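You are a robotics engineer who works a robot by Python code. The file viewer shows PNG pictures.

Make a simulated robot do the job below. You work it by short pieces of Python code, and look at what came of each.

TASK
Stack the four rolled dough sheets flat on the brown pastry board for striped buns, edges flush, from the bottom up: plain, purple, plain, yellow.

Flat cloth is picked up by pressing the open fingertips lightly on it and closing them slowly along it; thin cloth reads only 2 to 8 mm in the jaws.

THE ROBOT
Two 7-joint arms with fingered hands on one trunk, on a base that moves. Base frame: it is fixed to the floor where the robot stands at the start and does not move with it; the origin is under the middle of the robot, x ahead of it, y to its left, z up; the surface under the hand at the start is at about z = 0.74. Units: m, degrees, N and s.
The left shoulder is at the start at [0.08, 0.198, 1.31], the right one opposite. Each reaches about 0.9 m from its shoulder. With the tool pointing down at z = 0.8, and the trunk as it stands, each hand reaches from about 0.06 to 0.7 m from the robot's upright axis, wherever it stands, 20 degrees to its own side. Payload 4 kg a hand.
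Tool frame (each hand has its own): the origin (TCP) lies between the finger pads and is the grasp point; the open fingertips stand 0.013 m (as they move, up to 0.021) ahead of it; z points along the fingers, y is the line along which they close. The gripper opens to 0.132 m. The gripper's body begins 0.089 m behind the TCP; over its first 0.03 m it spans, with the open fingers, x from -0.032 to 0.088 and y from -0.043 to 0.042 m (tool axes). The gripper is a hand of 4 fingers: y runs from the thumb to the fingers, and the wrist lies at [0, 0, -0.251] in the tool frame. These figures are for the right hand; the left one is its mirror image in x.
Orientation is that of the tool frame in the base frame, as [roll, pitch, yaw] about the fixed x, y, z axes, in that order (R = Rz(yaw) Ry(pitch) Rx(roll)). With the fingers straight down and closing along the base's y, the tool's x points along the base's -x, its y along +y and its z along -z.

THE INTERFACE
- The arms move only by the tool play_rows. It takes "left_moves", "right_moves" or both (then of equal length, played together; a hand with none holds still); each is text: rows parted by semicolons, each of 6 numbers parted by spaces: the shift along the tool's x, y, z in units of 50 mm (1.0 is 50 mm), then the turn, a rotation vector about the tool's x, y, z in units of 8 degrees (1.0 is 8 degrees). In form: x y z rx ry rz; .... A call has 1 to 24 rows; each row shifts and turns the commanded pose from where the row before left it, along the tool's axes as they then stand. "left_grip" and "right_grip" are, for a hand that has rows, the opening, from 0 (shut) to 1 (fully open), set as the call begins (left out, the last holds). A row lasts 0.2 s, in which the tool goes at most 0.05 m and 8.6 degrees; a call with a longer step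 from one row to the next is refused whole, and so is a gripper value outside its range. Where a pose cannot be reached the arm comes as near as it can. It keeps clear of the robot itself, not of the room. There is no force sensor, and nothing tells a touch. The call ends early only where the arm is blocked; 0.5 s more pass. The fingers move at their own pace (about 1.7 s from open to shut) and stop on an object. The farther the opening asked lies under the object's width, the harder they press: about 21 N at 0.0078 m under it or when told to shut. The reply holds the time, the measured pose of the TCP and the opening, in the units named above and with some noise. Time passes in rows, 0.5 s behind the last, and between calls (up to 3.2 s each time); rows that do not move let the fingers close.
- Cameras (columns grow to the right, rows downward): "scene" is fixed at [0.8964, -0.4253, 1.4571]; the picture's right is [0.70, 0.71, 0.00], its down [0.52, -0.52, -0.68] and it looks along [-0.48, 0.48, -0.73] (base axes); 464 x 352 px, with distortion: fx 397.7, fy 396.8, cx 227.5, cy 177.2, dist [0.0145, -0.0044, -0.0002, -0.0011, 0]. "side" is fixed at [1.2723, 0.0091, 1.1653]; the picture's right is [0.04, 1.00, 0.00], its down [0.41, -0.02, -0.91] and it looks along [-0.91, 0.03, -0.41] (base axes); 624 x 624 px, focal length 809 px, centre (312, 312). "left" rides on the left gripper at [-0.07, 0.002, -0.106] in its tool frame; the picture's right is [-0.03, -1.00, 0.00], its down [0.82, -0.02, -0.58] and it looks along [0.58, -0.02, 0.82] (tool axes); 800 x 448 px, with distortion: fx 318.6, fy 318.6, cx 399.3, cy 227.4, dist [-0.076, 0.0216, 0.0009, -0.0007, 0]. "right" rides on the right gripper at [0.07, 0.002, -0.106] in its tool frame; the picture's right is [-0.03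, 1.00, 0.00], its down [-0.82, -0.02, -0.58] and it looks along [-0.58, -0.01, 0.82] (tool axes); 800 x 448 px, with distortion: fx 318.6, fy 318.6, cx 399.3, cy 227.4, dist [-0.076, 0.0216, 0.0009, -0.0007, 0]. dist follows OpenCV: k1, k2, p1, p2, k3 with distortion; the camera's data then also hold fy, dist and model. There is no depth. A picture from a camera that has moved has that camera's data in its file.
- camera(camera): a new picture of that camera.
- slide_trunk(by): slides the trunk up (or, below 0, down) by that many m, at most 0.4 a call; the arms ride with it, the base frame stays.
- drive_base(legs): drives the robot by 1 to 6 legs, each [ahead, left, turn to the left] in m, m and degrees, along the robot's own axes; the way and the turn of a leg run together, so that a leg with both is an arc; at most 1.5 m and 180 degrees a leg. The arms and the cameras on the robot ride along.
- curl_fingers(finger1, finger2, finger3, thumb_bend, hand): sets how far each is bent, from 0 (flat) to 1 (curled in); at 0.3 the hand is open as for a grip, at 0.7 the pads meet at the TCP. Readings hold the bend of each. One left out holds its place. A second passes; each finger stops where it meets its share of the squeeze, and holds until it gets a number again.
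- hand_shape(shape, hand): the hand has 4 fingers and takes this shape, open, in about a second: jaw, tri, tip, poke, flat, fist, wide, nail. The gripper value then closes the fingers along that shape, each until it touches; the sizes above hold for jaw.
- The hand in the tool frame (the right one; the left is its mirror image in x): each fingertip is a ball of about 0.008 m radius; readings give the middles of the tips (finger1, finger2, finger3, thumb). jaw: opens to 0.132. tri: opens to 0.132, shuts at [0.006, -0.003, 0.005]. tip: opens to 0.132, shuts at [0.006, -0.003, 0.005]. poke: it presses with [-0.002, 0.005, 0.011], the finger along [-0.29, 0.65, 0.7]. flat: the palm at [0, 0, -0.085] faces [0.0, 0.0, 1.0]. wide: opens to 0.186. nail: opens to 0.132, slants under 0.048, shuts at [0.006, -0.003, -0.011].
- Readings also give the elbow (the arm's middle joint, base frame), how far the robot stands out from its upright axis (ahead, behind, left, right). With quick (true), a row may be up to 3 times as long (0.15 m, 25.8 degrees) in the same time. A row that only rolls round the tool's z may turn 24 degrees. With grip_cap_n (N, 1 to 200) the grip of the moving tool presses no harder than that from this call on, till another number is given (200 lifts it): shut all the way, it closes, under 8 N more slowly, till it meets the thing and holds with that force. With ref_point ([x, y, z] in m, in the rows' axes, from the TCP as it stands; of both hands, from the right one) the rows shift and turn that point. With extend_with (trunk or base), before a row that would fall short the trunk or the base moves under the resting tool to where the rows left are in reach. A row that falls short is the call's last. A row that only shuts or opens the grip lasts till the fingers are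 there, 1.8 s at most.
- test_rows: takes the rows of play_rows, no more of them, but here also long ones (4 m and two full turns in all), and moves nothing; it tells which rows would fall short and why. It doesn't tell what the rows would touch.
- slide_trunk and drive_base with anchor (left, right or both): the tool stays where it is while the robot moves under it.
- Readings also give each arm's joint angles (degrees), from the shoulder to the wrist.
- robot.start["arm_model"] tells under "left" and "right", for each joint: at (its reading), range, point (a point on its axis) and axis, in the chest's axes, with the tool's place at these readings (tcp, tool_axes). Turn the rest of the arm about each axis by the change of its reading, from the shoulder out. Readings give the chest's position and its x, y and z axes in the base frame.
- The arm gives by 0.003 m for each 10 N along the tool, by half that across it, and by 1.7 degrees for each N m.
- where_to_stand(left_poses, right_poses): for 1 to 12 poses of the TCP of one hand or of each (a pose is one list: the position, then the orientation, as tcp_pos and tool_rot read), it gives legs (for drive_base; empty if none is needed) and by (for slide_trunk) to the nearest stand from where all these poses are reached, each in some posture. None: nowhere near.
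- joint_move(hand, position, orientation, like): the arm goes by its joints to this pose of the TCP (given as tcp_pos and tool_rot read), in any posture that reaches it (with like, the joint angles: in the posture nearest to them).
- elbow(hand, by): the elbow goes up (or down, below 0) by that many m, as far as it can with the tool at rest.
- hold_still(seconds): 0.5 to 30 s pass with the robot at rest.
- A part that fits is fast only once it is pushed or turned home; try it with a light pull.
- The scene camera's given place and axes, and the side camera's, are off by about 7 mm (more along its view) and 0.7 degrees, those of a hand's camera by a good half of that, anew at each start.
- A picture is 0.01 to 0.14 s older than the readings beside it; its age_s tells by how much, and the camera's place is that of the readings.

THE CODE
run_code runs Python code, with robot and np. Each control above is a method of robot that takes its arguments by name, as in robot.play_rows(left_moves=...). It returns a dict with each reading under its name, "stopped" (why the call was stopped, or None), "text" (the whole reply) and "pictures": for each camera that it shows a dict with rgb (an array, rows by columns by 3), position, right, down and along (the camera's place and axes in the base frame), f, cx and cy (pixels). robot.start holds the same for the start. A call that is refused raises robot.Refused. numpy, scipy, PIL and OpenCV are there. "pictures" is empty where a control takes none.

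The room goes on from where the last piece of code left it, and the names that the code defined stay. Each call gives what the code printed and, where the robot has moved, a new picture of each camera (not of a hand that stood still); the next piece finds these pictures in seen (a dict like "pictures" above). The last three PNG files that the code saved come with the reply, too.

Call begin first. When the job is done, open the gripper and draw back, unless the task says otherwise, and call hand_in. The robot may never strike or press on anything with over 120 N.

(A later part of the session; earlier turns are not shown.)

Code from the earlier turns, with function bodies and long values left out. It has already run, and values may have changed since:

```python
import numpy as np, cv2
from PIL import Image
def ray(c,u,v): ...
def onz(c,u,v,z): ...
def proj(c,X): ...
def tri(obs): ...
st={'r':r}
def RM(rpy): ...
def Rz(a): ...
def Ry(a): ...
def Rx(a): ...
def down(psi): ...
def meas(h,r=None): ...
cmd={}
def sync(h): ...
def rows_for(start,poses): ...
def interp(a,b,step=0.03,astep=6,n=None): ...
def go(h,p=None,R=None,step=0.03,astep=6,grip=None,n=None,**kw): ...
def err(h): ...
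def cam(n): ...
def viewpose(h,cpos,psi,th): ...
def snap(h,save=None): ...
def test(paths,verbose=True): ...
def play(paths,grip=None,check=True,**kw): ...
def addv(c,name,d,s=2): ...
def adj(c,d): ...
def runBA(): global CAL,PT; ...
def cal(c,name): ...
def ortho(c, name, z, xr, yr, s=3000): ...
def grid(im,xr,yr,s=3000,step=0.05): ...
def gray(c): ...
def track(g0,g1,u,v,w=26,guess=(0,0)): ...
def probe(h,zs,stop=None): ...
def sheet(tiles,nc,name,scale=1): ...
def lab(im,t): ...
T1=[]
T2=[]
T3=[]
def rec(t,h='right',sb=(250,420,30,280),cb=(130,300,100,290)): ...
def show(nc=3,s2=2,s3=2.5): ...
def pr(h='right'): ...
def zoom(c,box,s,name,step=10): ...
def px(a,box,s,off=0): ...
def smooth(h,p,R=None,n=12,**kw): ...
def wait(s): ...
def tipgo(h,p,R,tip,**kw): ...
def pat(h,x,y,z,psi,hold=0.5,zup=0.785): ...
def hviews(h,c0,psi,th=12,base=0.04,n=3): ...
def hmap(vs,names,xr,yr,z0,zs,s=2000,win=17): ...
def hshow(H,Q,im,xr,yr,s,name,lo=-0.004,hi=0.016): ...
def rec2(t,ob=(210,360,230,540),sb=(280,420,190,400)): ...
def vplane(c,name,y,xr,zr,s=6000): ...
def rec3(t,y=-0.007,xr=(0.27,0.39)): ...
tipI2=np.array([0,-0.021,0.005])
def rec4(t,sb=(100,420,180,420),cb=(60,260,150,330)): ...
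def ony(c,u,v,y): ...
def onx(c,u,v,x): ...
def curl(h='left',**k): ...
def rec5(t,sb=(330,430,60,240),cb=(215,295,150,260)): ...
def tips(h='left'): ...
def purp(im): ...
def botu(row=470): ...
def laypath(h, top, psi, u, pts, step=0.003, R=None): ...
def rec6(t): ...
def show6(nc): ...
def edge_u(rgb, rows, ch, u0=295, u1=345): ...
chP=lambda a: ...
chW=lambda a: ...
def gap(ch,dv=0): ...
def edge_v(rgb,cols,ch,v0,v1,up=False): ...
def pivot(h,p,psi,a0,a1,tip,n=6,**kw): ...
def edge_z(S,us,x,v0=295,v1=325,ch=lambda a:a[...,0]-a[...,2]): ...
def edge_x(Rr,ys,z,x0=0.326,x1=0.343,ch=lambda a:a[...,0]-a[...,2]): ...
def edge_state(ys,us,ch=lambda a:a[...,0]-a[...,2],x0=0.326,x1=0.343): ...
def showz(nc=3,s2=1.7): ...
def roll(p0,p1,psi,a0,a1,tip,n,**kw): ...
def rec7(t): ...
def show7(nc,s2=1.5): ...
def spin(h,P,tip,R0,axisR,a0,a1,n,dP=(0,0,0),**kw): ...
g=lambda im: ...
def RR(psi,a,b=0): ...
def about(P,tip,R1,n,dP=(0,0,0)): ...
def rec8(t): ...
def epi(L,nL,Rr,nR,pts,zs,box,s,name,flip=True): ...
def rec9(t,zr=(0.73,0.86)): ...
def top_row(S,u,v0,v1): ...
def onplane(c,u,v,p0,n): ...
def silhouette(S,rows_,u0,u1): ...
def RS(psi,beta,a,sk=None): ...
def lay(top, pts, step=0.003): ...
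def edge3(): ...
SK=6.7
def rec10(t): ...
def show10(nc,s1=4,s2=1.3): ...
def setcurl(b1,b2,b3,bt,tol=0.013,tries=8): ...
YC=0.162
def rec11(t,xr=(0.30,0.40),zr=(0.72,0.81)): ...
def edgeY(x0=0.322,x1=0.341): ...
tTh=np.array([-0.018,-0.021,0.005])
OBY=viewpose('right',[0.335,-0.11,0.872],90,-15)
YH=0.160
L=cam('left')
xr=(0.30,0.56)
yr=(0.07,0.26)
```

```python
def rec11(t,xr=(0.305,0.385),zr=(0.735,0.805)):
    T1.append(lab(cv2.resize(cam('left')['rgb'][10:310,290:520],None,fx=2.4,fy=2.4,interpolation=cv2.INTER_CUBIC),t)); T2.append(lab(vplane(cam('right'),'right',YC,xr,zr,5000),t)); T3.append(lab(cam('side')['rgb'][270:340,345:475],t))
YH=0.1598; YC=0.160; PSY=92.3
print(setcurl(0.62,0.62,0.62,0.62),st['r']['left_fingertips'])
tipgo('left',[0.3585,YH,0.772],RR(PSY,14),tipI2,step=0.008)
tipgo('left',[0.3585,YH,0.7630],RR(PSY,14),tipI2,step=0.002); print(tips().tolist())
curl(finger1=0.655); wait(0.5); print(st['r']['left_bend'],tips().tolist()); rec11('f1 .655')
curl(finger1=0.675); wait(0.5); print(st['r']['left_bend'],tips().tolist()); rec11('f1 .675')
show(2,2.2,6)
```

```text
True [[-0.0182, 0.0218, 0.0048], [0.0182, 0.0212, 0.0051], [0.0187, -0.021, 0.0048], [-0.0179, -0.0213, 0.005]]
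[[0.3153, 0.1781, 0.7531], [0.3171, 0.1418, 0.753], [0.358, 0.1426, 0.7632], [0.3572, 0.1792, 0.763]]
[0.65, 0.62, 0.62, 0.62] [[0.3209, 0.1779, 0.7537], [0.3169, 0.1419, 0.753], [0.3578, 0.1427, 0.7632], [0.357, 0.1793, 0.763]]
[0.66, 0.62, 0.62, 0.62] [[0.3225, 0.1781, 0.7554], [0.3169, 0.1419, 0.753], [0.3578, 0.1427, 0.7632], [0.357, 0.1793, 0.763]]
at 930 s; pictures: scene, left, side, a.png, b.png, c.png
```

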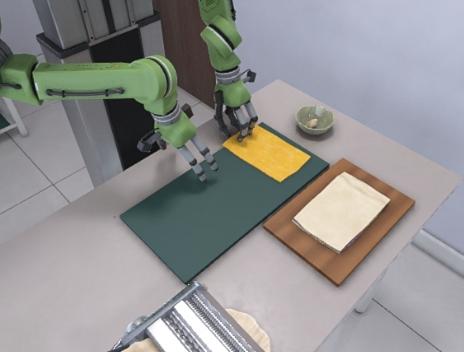

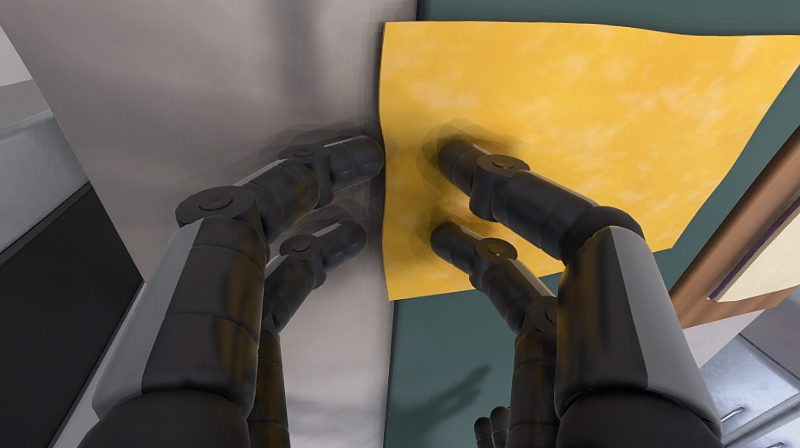

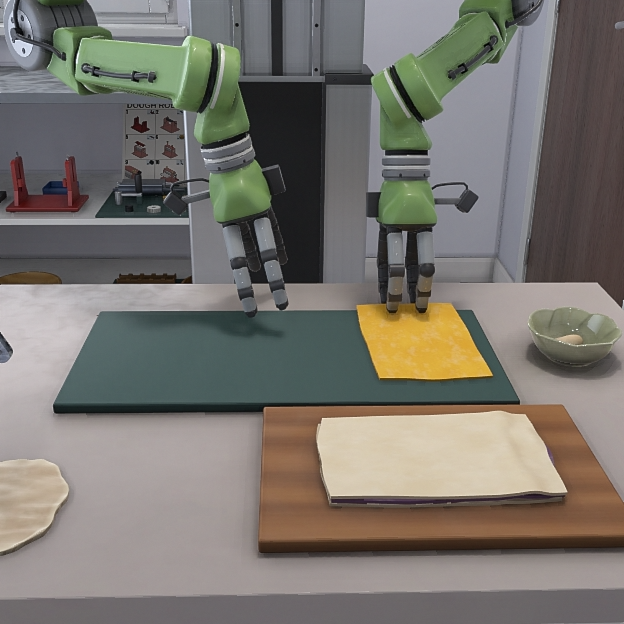

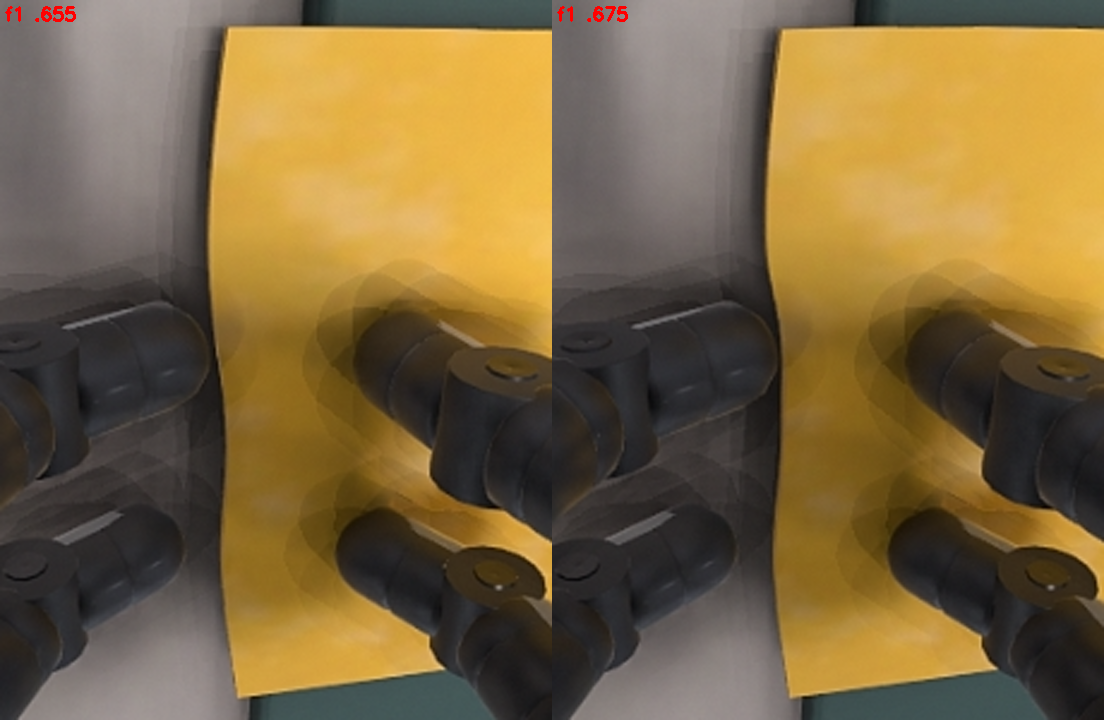

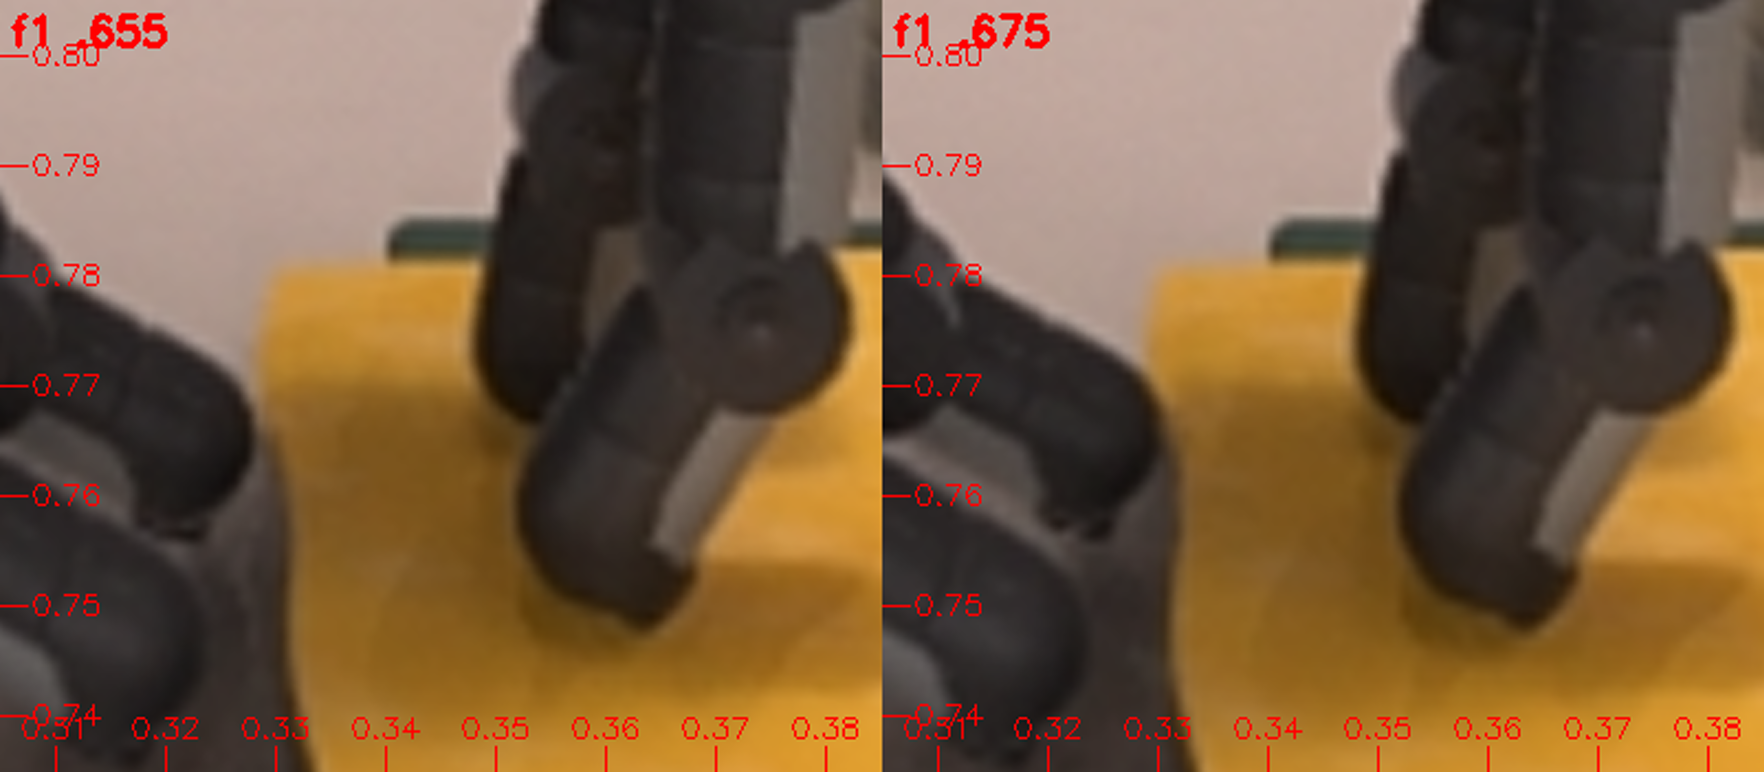

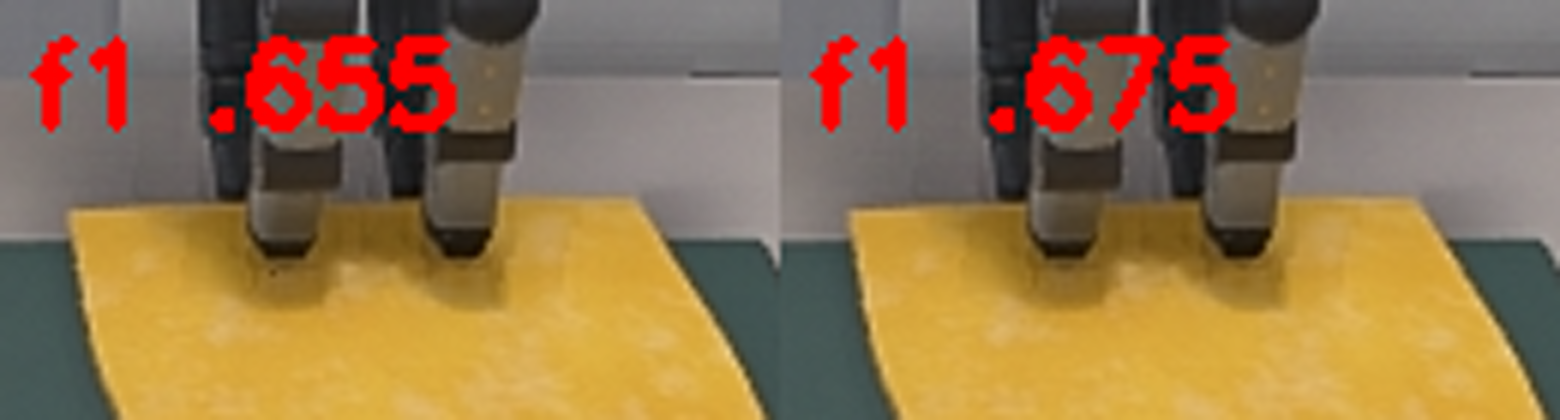

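```python
curl(finger1=0.688); print(st['r']['left_bend'])
t3=np.array([0.0187,-0.021,0.0048]); P3=cmd['left'][0]+cmd['left'][1]@t3; RB=cmd['left'][1].copy()
def RW(rho,yaw): return Rz(yaw)@Rx(rho)@RB
print(test({'left':about(P3,t3,RW(24,-4),8)})[0])
play({'left':about(P3,t3,RW(10,-1.5),5)}); print(tips().tolist()); rec11('r10')
play({'left':about(P3,t3,RW(19,-4),5)}); print(tips().tolist()); rec11('r19')
show(2,2.2,6)
```

```text
[0.68, 0.62, 0.62, 0.62]
True
[[0.3274, 0.1797, 0.7633], [0.318, 0.1441, 0.7543], [0.3587, 0.1426, 0.7647], [0.359, 0.1782, 0.7706]]
[[0.3279, 0.1803, 0.768], [0.3169, 0.1471, 0.7536], [0.3574, 0.142, 0.764], [0.3592, 0.1762, 0.7753]]
at 934 s; pictures: scene, left, side, a.png, b.png, c.png
```

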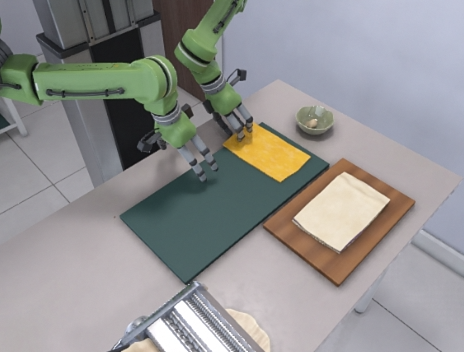

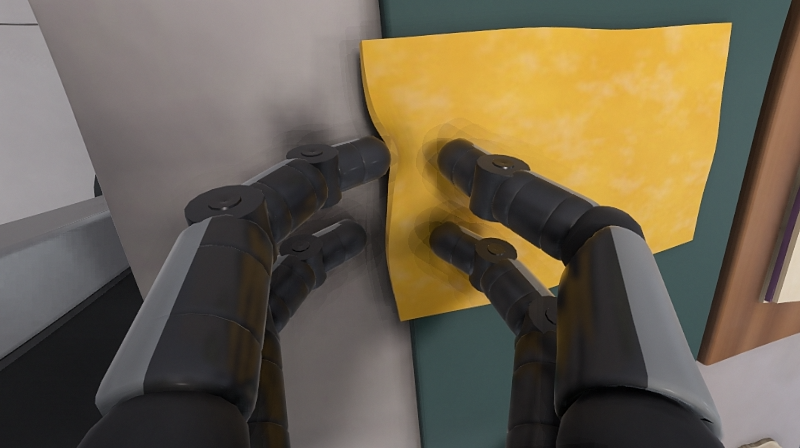

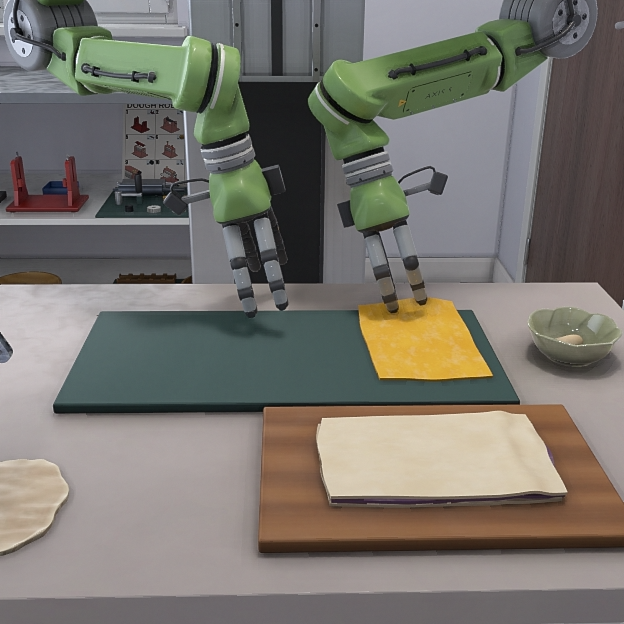

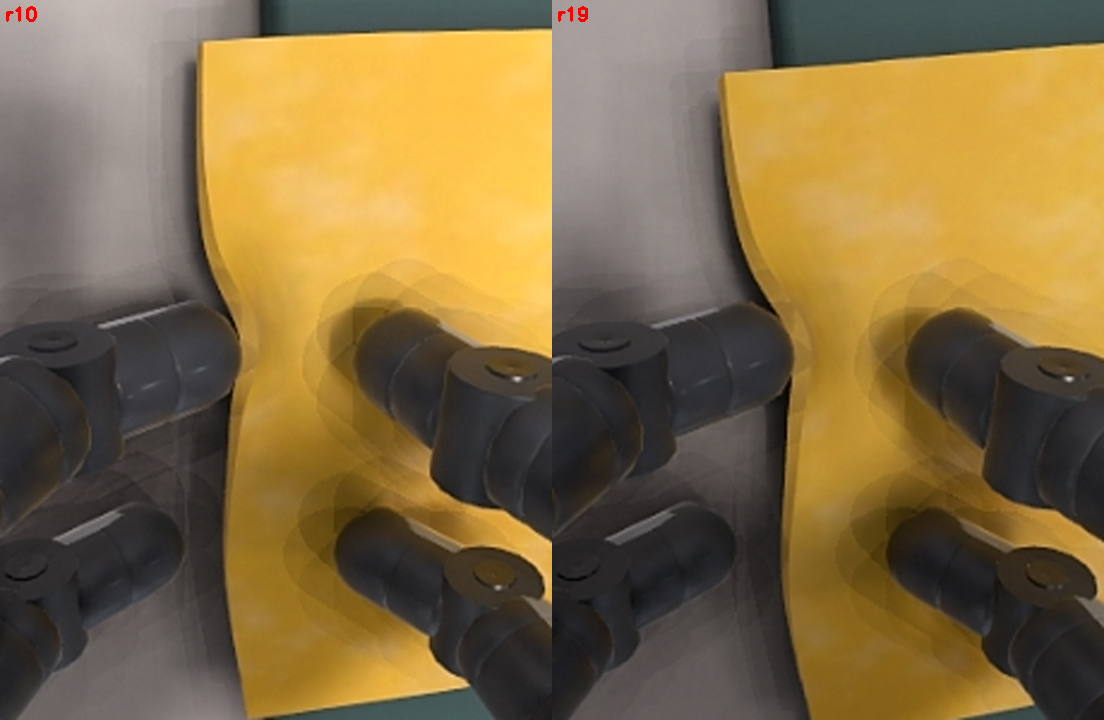

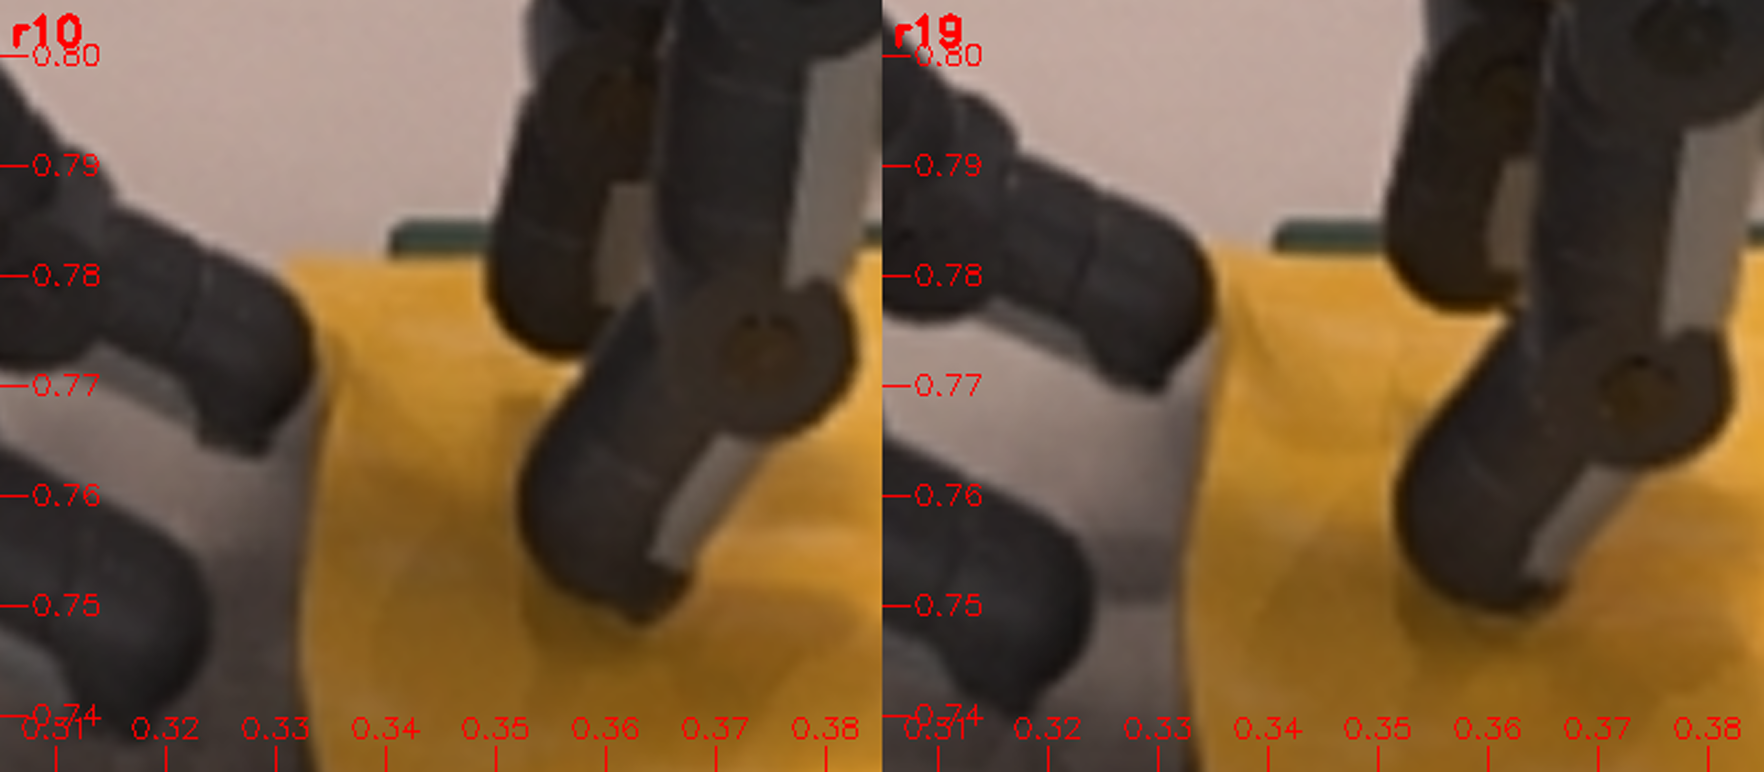

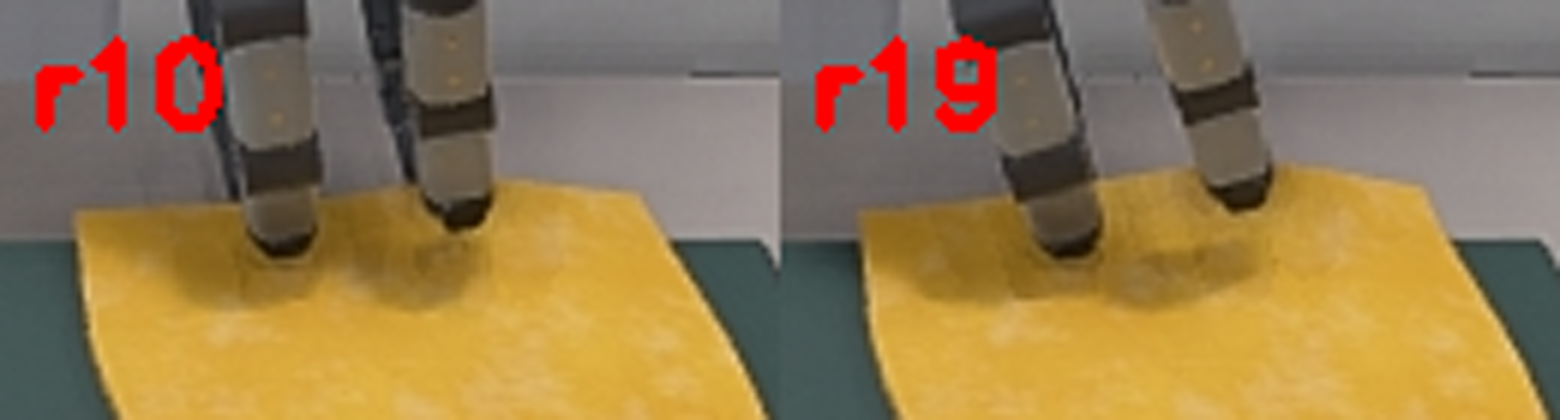

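```python
S=cam('side')
for y in (0.125,0.135,0.158,0.165):
    u=int(round(proj(cal(S,'side'),[0.333,y,0.76])[0][0])); print(y,edge_z(S,[u],0.3335,290,315)[0].tolist())
for b in (0.665,0.69):
    curl(finger2=b); wait(0.5); print(st['r']['left_bend'],tips().tolist()); rec11(b)
show(2,2.2,6)
```

```text
0.125 [0.3335, 0.1249, 0.7589, 303.3814]
0.135 [0.3335, 0.1352, 0.7598, 302.6717]
0.158 [0.3335, 0.158, 0.7645, 299.1449]
0.165 [0.3335, 0.1644, 0.7656, 298.3168]
[0.68, 0.66, 0.62, 0.62] [[0.3279, 0.1803, 0.7681], [0.3226, 0.1461, 0.7557], [0.3574, 0.142, 0.7641], [0.3592, 0.1763, 0.7754]]
[0.68, 0.69, 0.62, 0.62] [[0.3279, 0.1803, 0.7681], [0.3279, 0.1468, 0.7557], [0.3574, 0.142, 0.7641], [0.3592, 0.1763, 0.7754]]
at 937 s; pictures: scene, side, a.png, b.png, c.png
```

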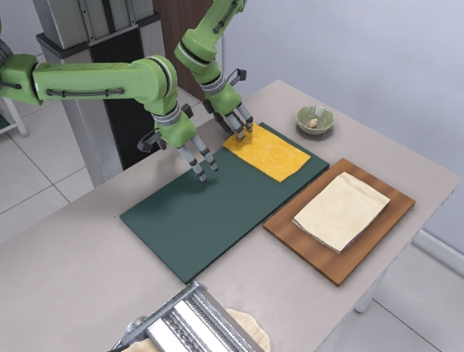

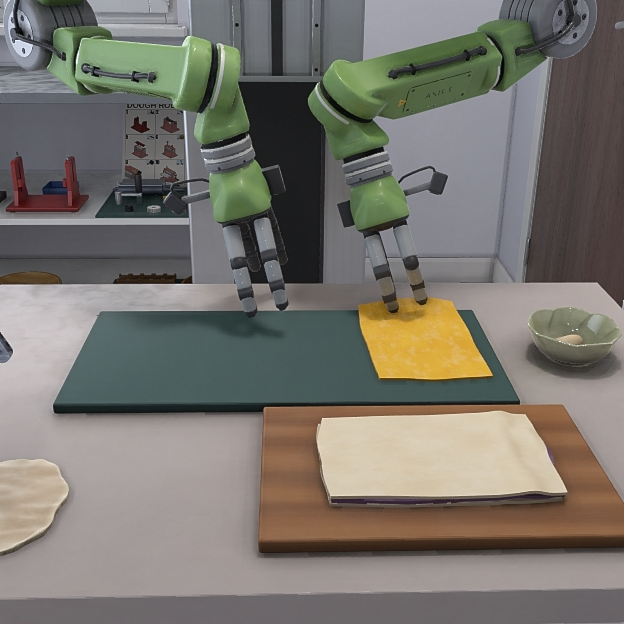

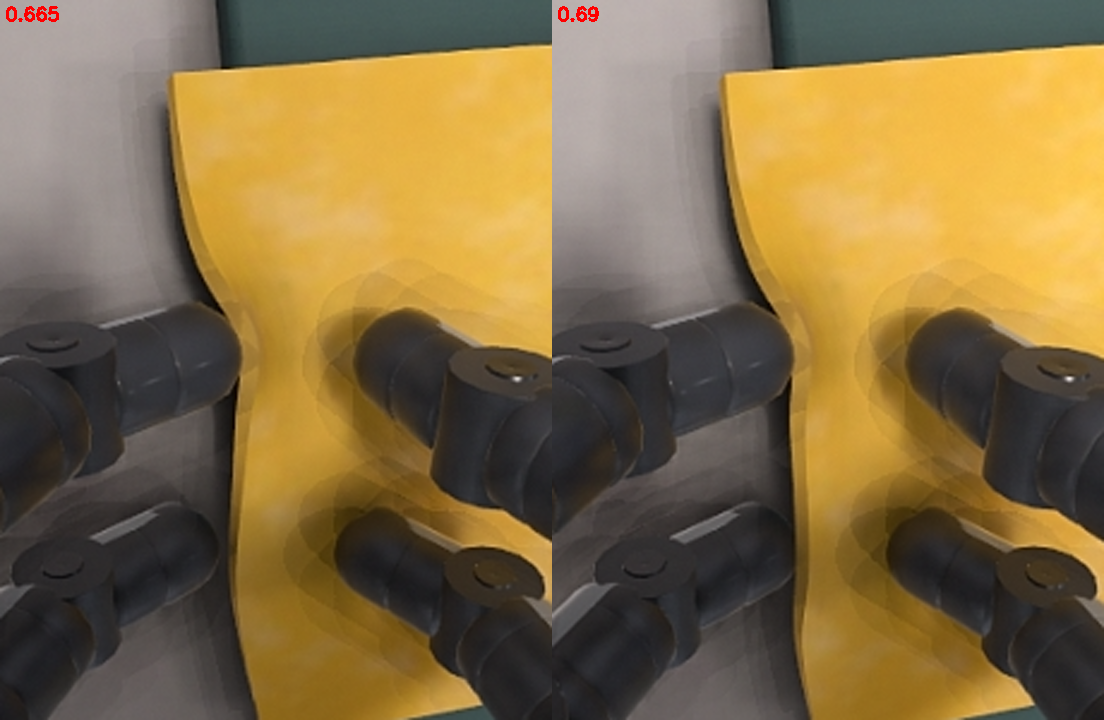

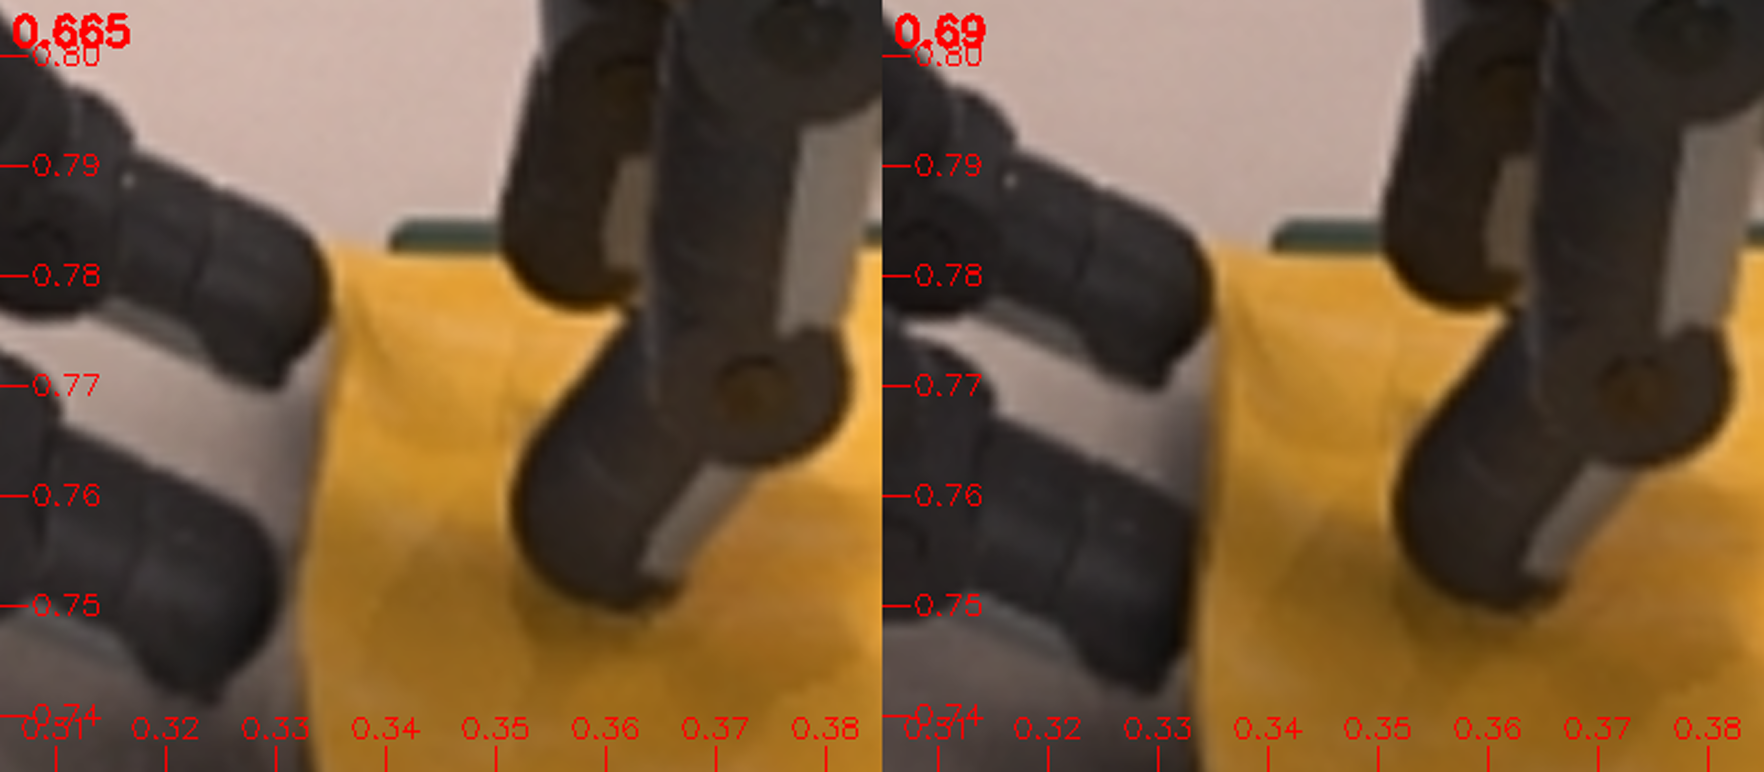

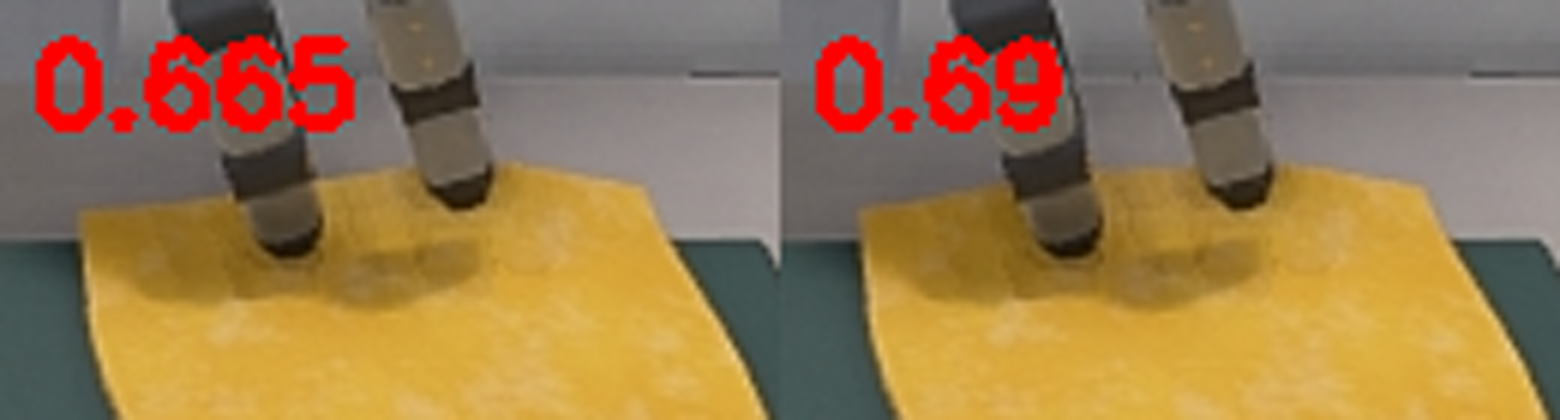

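```python
curl(finger2=0.64)
ft=np.array(st['r']['left_fingertips']); t1=ft[0]; t2c=np.array([0.018,0.0085,0.005])
P3=cmd['left'][0]+cmd['left'][1]@t3
def pred(R_): return [(P3+R_@(t-t3)).round(4).tolist() for t in (t1,ft[1],t2c)]
print('now',pred(cmd['left'][1]))
for a,rho,yaw in [(18.5,29,-6),(19,30,-5),(20,31,-5),(21,32,-4)]:
    R_=Rz(yaw)@Rx(rho)@RR(PSY,a); print(a,rho,yaw,pred(R_),test({'left':about(P3,t3,R_,6)})[0])
```

```text
now [[0.3292, 0.1795, 0.7677], [0.3236, 0.1462, 0.753], [0.3308, 0.1451, 0.7561]]
18.5 29 -6 [[0.3312, 0.1804, 0.7718], [0.3251, 0.1505, 0.7512], [0.3319, 0.1483, 0.7546]] True
19 30 -5 [[0.3306, 0.1798, 0.7722], [0.3251, 0.1502, 0.7511], [0.3319, 0.1481, 0.7545]] True
20 31 -5 [[0.3308, 0.1799, 0.7724], [0.3254, 0.1507, 0.7506], [0.3321, 0.1484, 0.7542]] True
21 32 -4 [[0.3303, 0.1795, 0.7725], [0.3255, 0.1507, 0.7503], [0.3322, 0.1484, 0.7539]] True
at 938 s; pictures: scene, side
```

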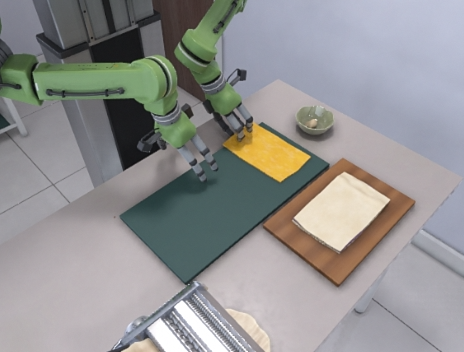

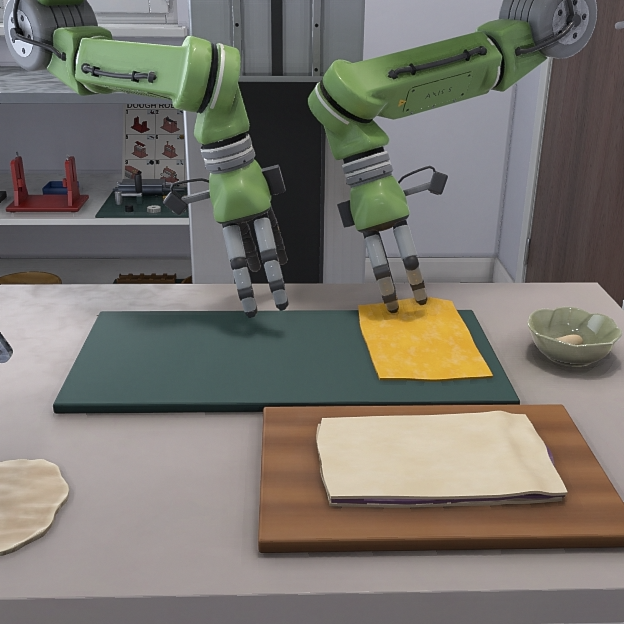

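```python
pr('left'); print(tips()); print(P3,t3,SK)
print(st['r'].keys())
```

```text
[0.3382 0.1596 0.7686] 0.0177 [-1.5  0.7  0.6] [[0.0111, 0.0163, -0.0209, -0.0213], [0.0046, 0.0063, 0.0047, 0.005]]
[[0.3279 0.1803 0.7681]
 [0.322  0.1469 0.7538]
 [0.3574 0.142  0.7641]
 [0.3592 0.1763 0.7754]]
[0.35920212 0.14111312 0.76319406] [ 0.0187 -0.021   0.0048] 6.7
dict_keys(['stopped', 'text', 't', 'left_tcp_pos', 'left_tool_rot', 'left_grip_width', 'left_shape', 'left_bend', 'left_fingertips', 'left_joint angles', 'left_elbow', 'right_tcp_pos', 'right_tool_rot', 'right_grip_width', 'right_shape', 'right_bend', 'right_fingertips', 'right_joint angles', 'right_elbow', 'trunk travel left (down, up)', 'robot x, y, heading', 'stands out', 'chest position', 'chest axes', 'pictures'])
at 938 s; pictures: none, as the robot has not moved
```

```python
print(st['r']['left_bend'])
rec11('now'); show(1,2.2,6)
```

```text
[0.68, 0.65, 0.62, 0.62]
at 938 s; pictures: a.png, b.png, c.png
```

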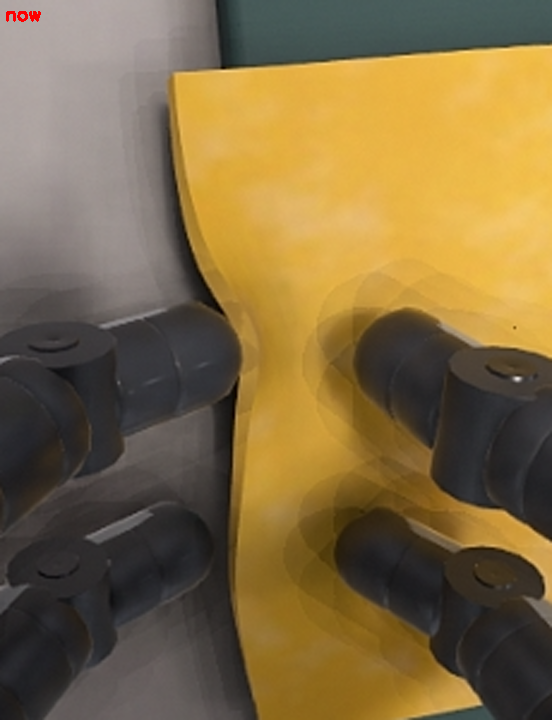

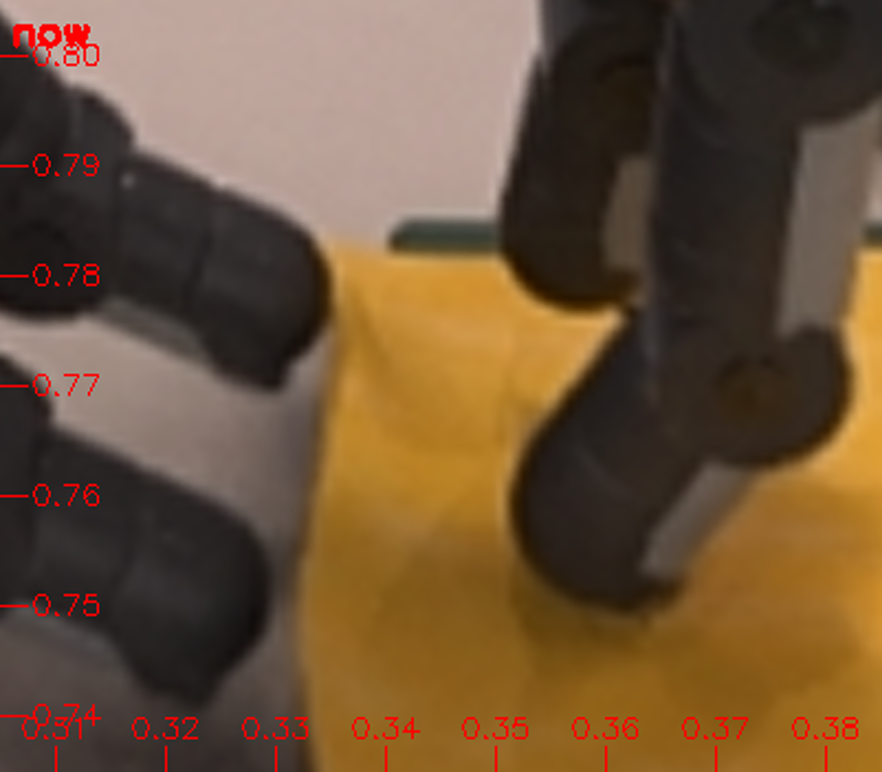

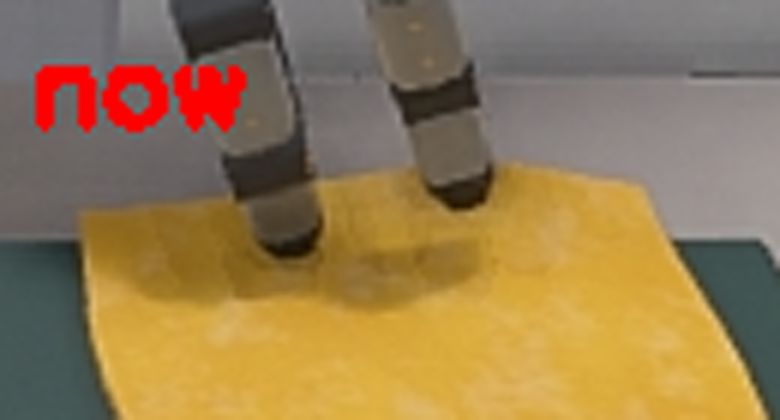

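```python
def pred(R,P,tip,bs):
    ty=lambda b: np.interp(b,[0.53,0.62,0.665,0.69,0.70,0.72],[0.035,0.021,0.014,0.0105,0.009,0.0075])
    p=np.array(P)-R@tip
    T=[[-0.0187,ty(bs[0]),0.0048],[0.0187,ty(bs[1]),0.0048],[0.0187,-ty(bs[2]),0.0048],[-0.0187,-ty(bs[3]),0.0048]]
    return np.array([p+R@np.array(t) for t in T]).round(4)
print(st['r']['left_fingertips'])
print(pred(cmd['left'][1],P3,t3,[0.68,0.65,0.62,0.62]))
R1=Rz(-6)@Rx(29)@RR(92.3,17)
print(pred(R1,P3,t3,[0.68,0.65,0.62,0.62])); print(pred(R1,P3,t3,[0.68,0.70,0.62,0.62]))
ps=about(P3,t3,R1,8)
play({'left':ps[:4]}); rec11('24'); print(tips())
play({'left':ps[4:]}); rec11('29'); print(tips()); pr('left')
show(2,2.2,6)
```

```text
[[-0.0183, 0.0111, 0.0046], [0.0181, 0.0163, 0.0063], [0.0182, -0.0209, 0.0047], [-0.0179, -0.0213, 0.005]]
[[0.3284 0.1801 0.7674]
 [0.3232 0.1452 0.7542]
 [0.3592 0.1411 0.7632]
 [0.3602 0.1765 0.7754]]
[[0.3302 0.1806 0.7723]
 [0.3241 0.1489 0.753 ]
 [0.3592 0.1411 0.7632]
 [0.3611 0.1738 0.7813]]
[[0.3302 0.1806 0.7723]
 [0.331  0.1473 0.755 ]
 [0.3592 0.1411 0.7632]
 [0.3611 0.1738 0.7813]]
[[0.3314 0.1803 0.7697]
 [0.3232 0.1487 0.7518]
 [0.3602 0.1417 0.7634]
 [0.3623 0.1748 0.7777]]
[[0.3305 0.1802 0.7723]
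 [0.322  0.1505 0.7517]
 [0.3583 0.1413 0.7637]
 [0.361  0.1731 0.7807]]
[0.3388 0.1597 0.7705] 0.0177 [-0.6  0.1  0. ] [[0.0111, 0.0184, -0.0209, -0.0213], [0.0046, 0.0062, 0.0047, 0.005]]
at 941 s; pictures: scene, left, side, a.png, b.png, c.png
```

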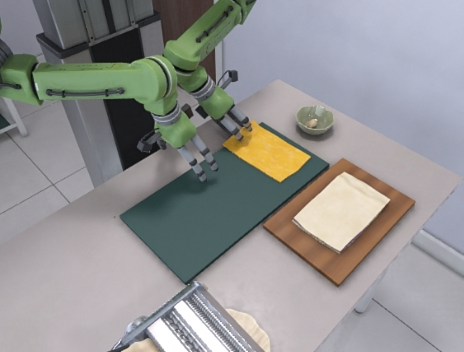

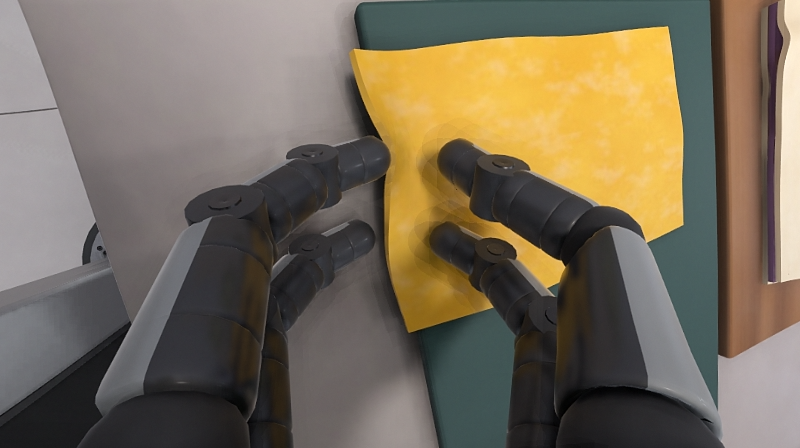

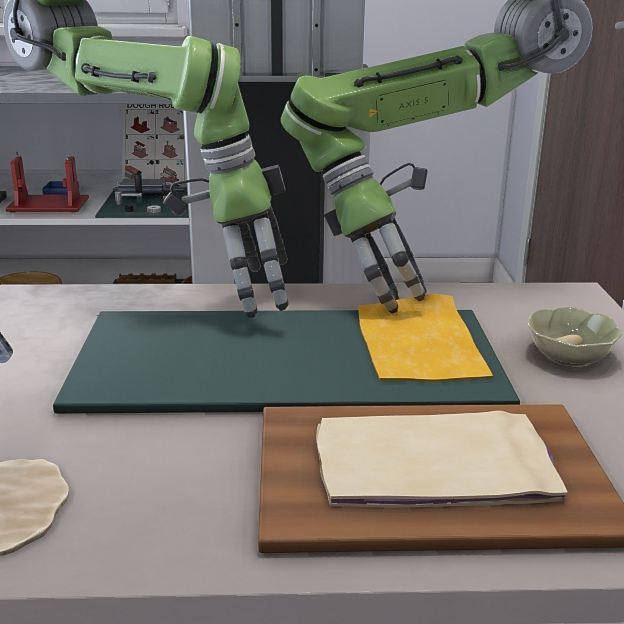

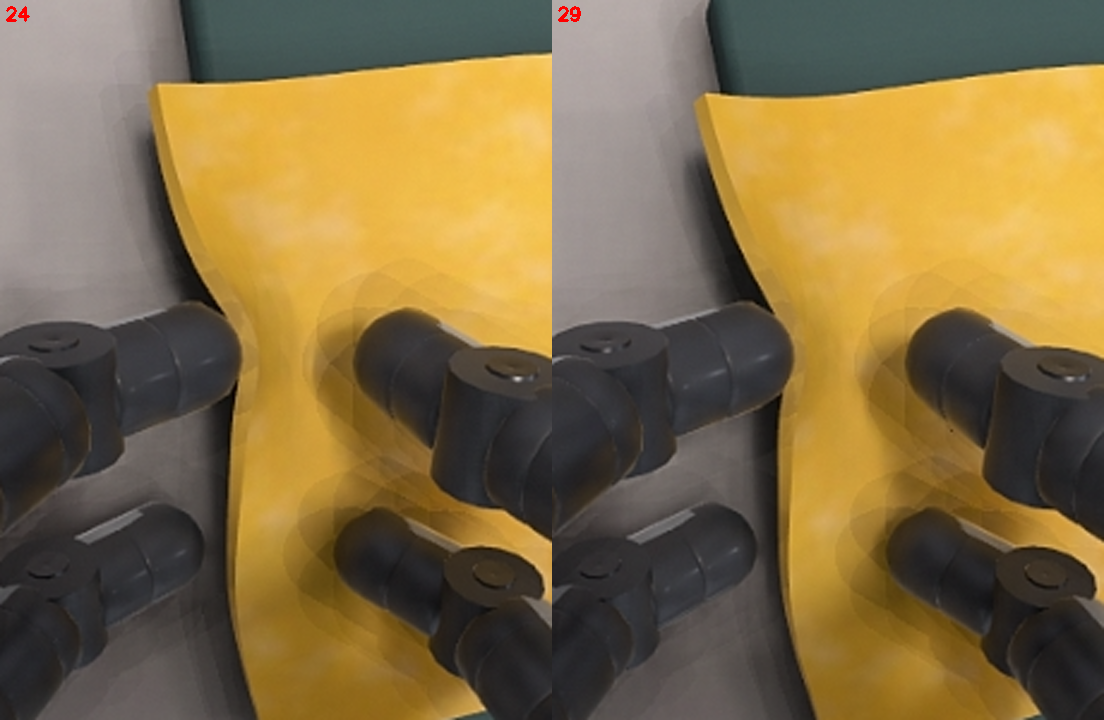

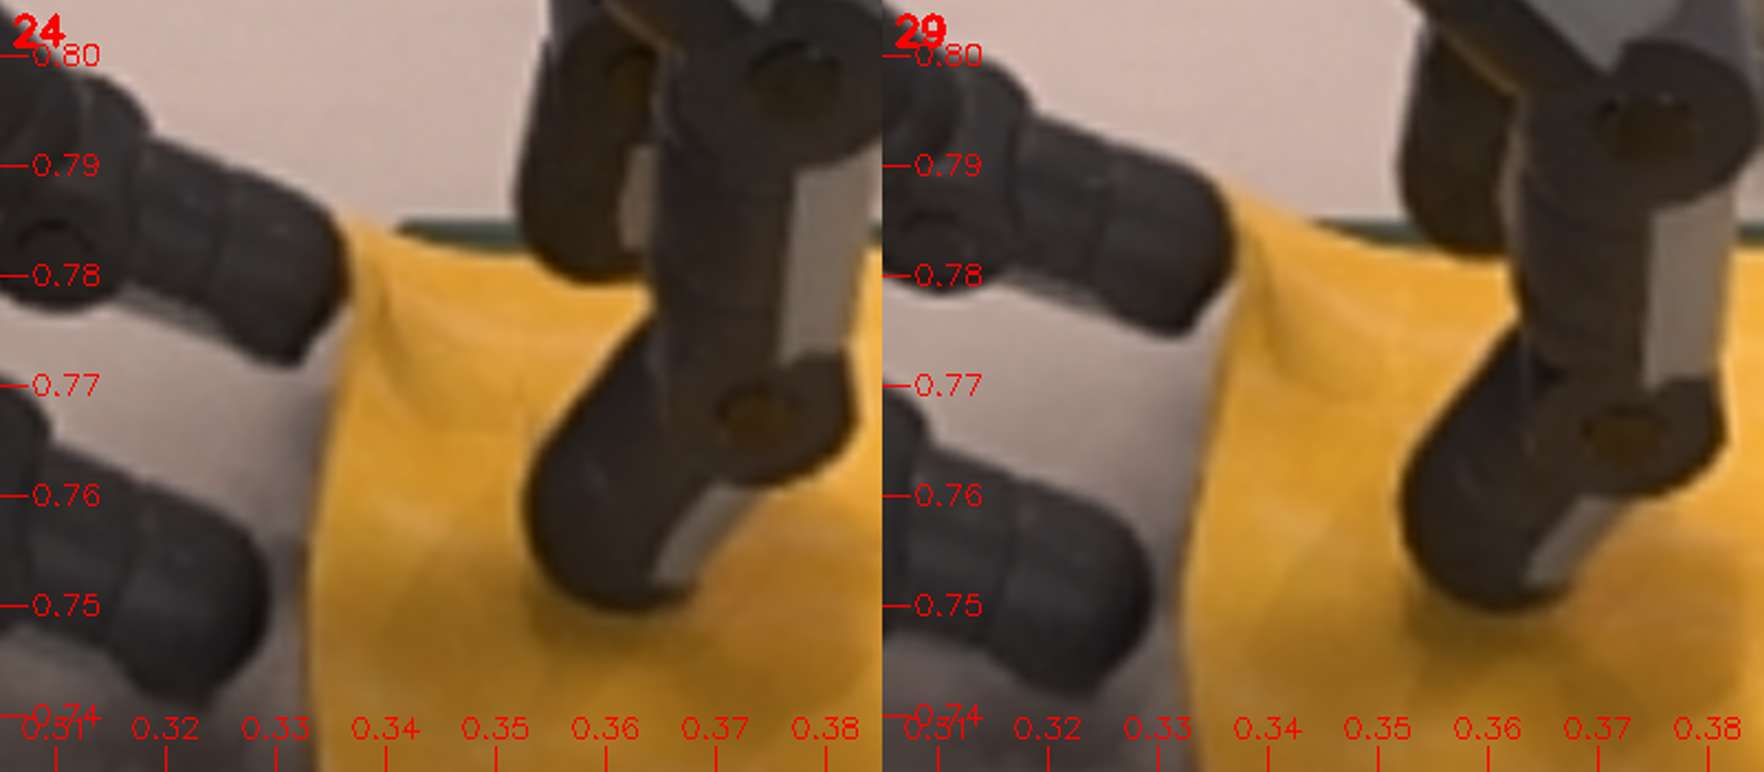

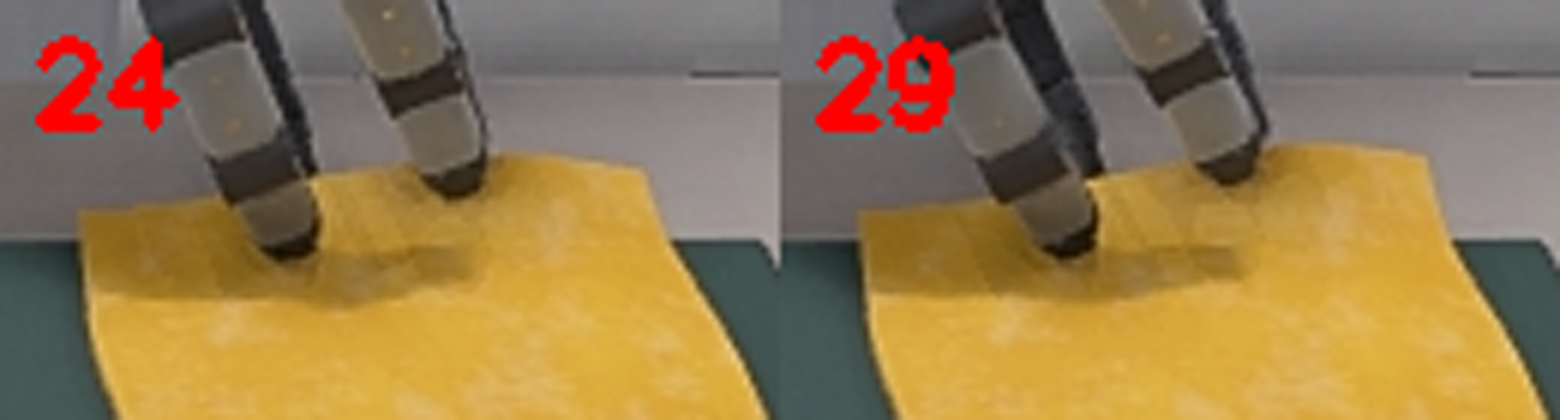

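```python
edgeY()
curl(finger2=0.675); wait(0.8); rec11('f2 .675'); print(tips(), st['r']['left_bend'])
curl(finger2=0.70); wait(0.8); rec11('f2 .70'); print(tips(), st['r']['left_bend']); pr('left')
show(2,2.2,6)
```

```text
x [0.3342, 0.3328, 0.3332, 0.3366, 0.3378] z [0.7574, 0.7576, 0.766, 0.7718, 0.7714]
[[0.3303 0.1805 0.7722]
 [0.3263 0.1502 0.7532]
 [0.3581 0.1416 0.7636]
 [0.3608 0.1734 0.7806]] [0.68, 0.67, 0.62, 0.62]
[[0.3303 0.1805 0.7722]
 [0.3315 0.1475 0.7546]
 [0.3581 0.1416 0.7636]
 [0.3608 0.1734 0.7806]] [0.68, 0.7, 0.62, 0.62]
[0.3388 0.1597 0.7705] 0.0177 [-0.8  0.4 -0.1] [[0.0111, 0.0077, -0.0209, -0.0213], [0.0046, 0.0056, 0.0047, 0.005]]
at 944 s; pictures: scene, side, a.png, b.png, c.png
```

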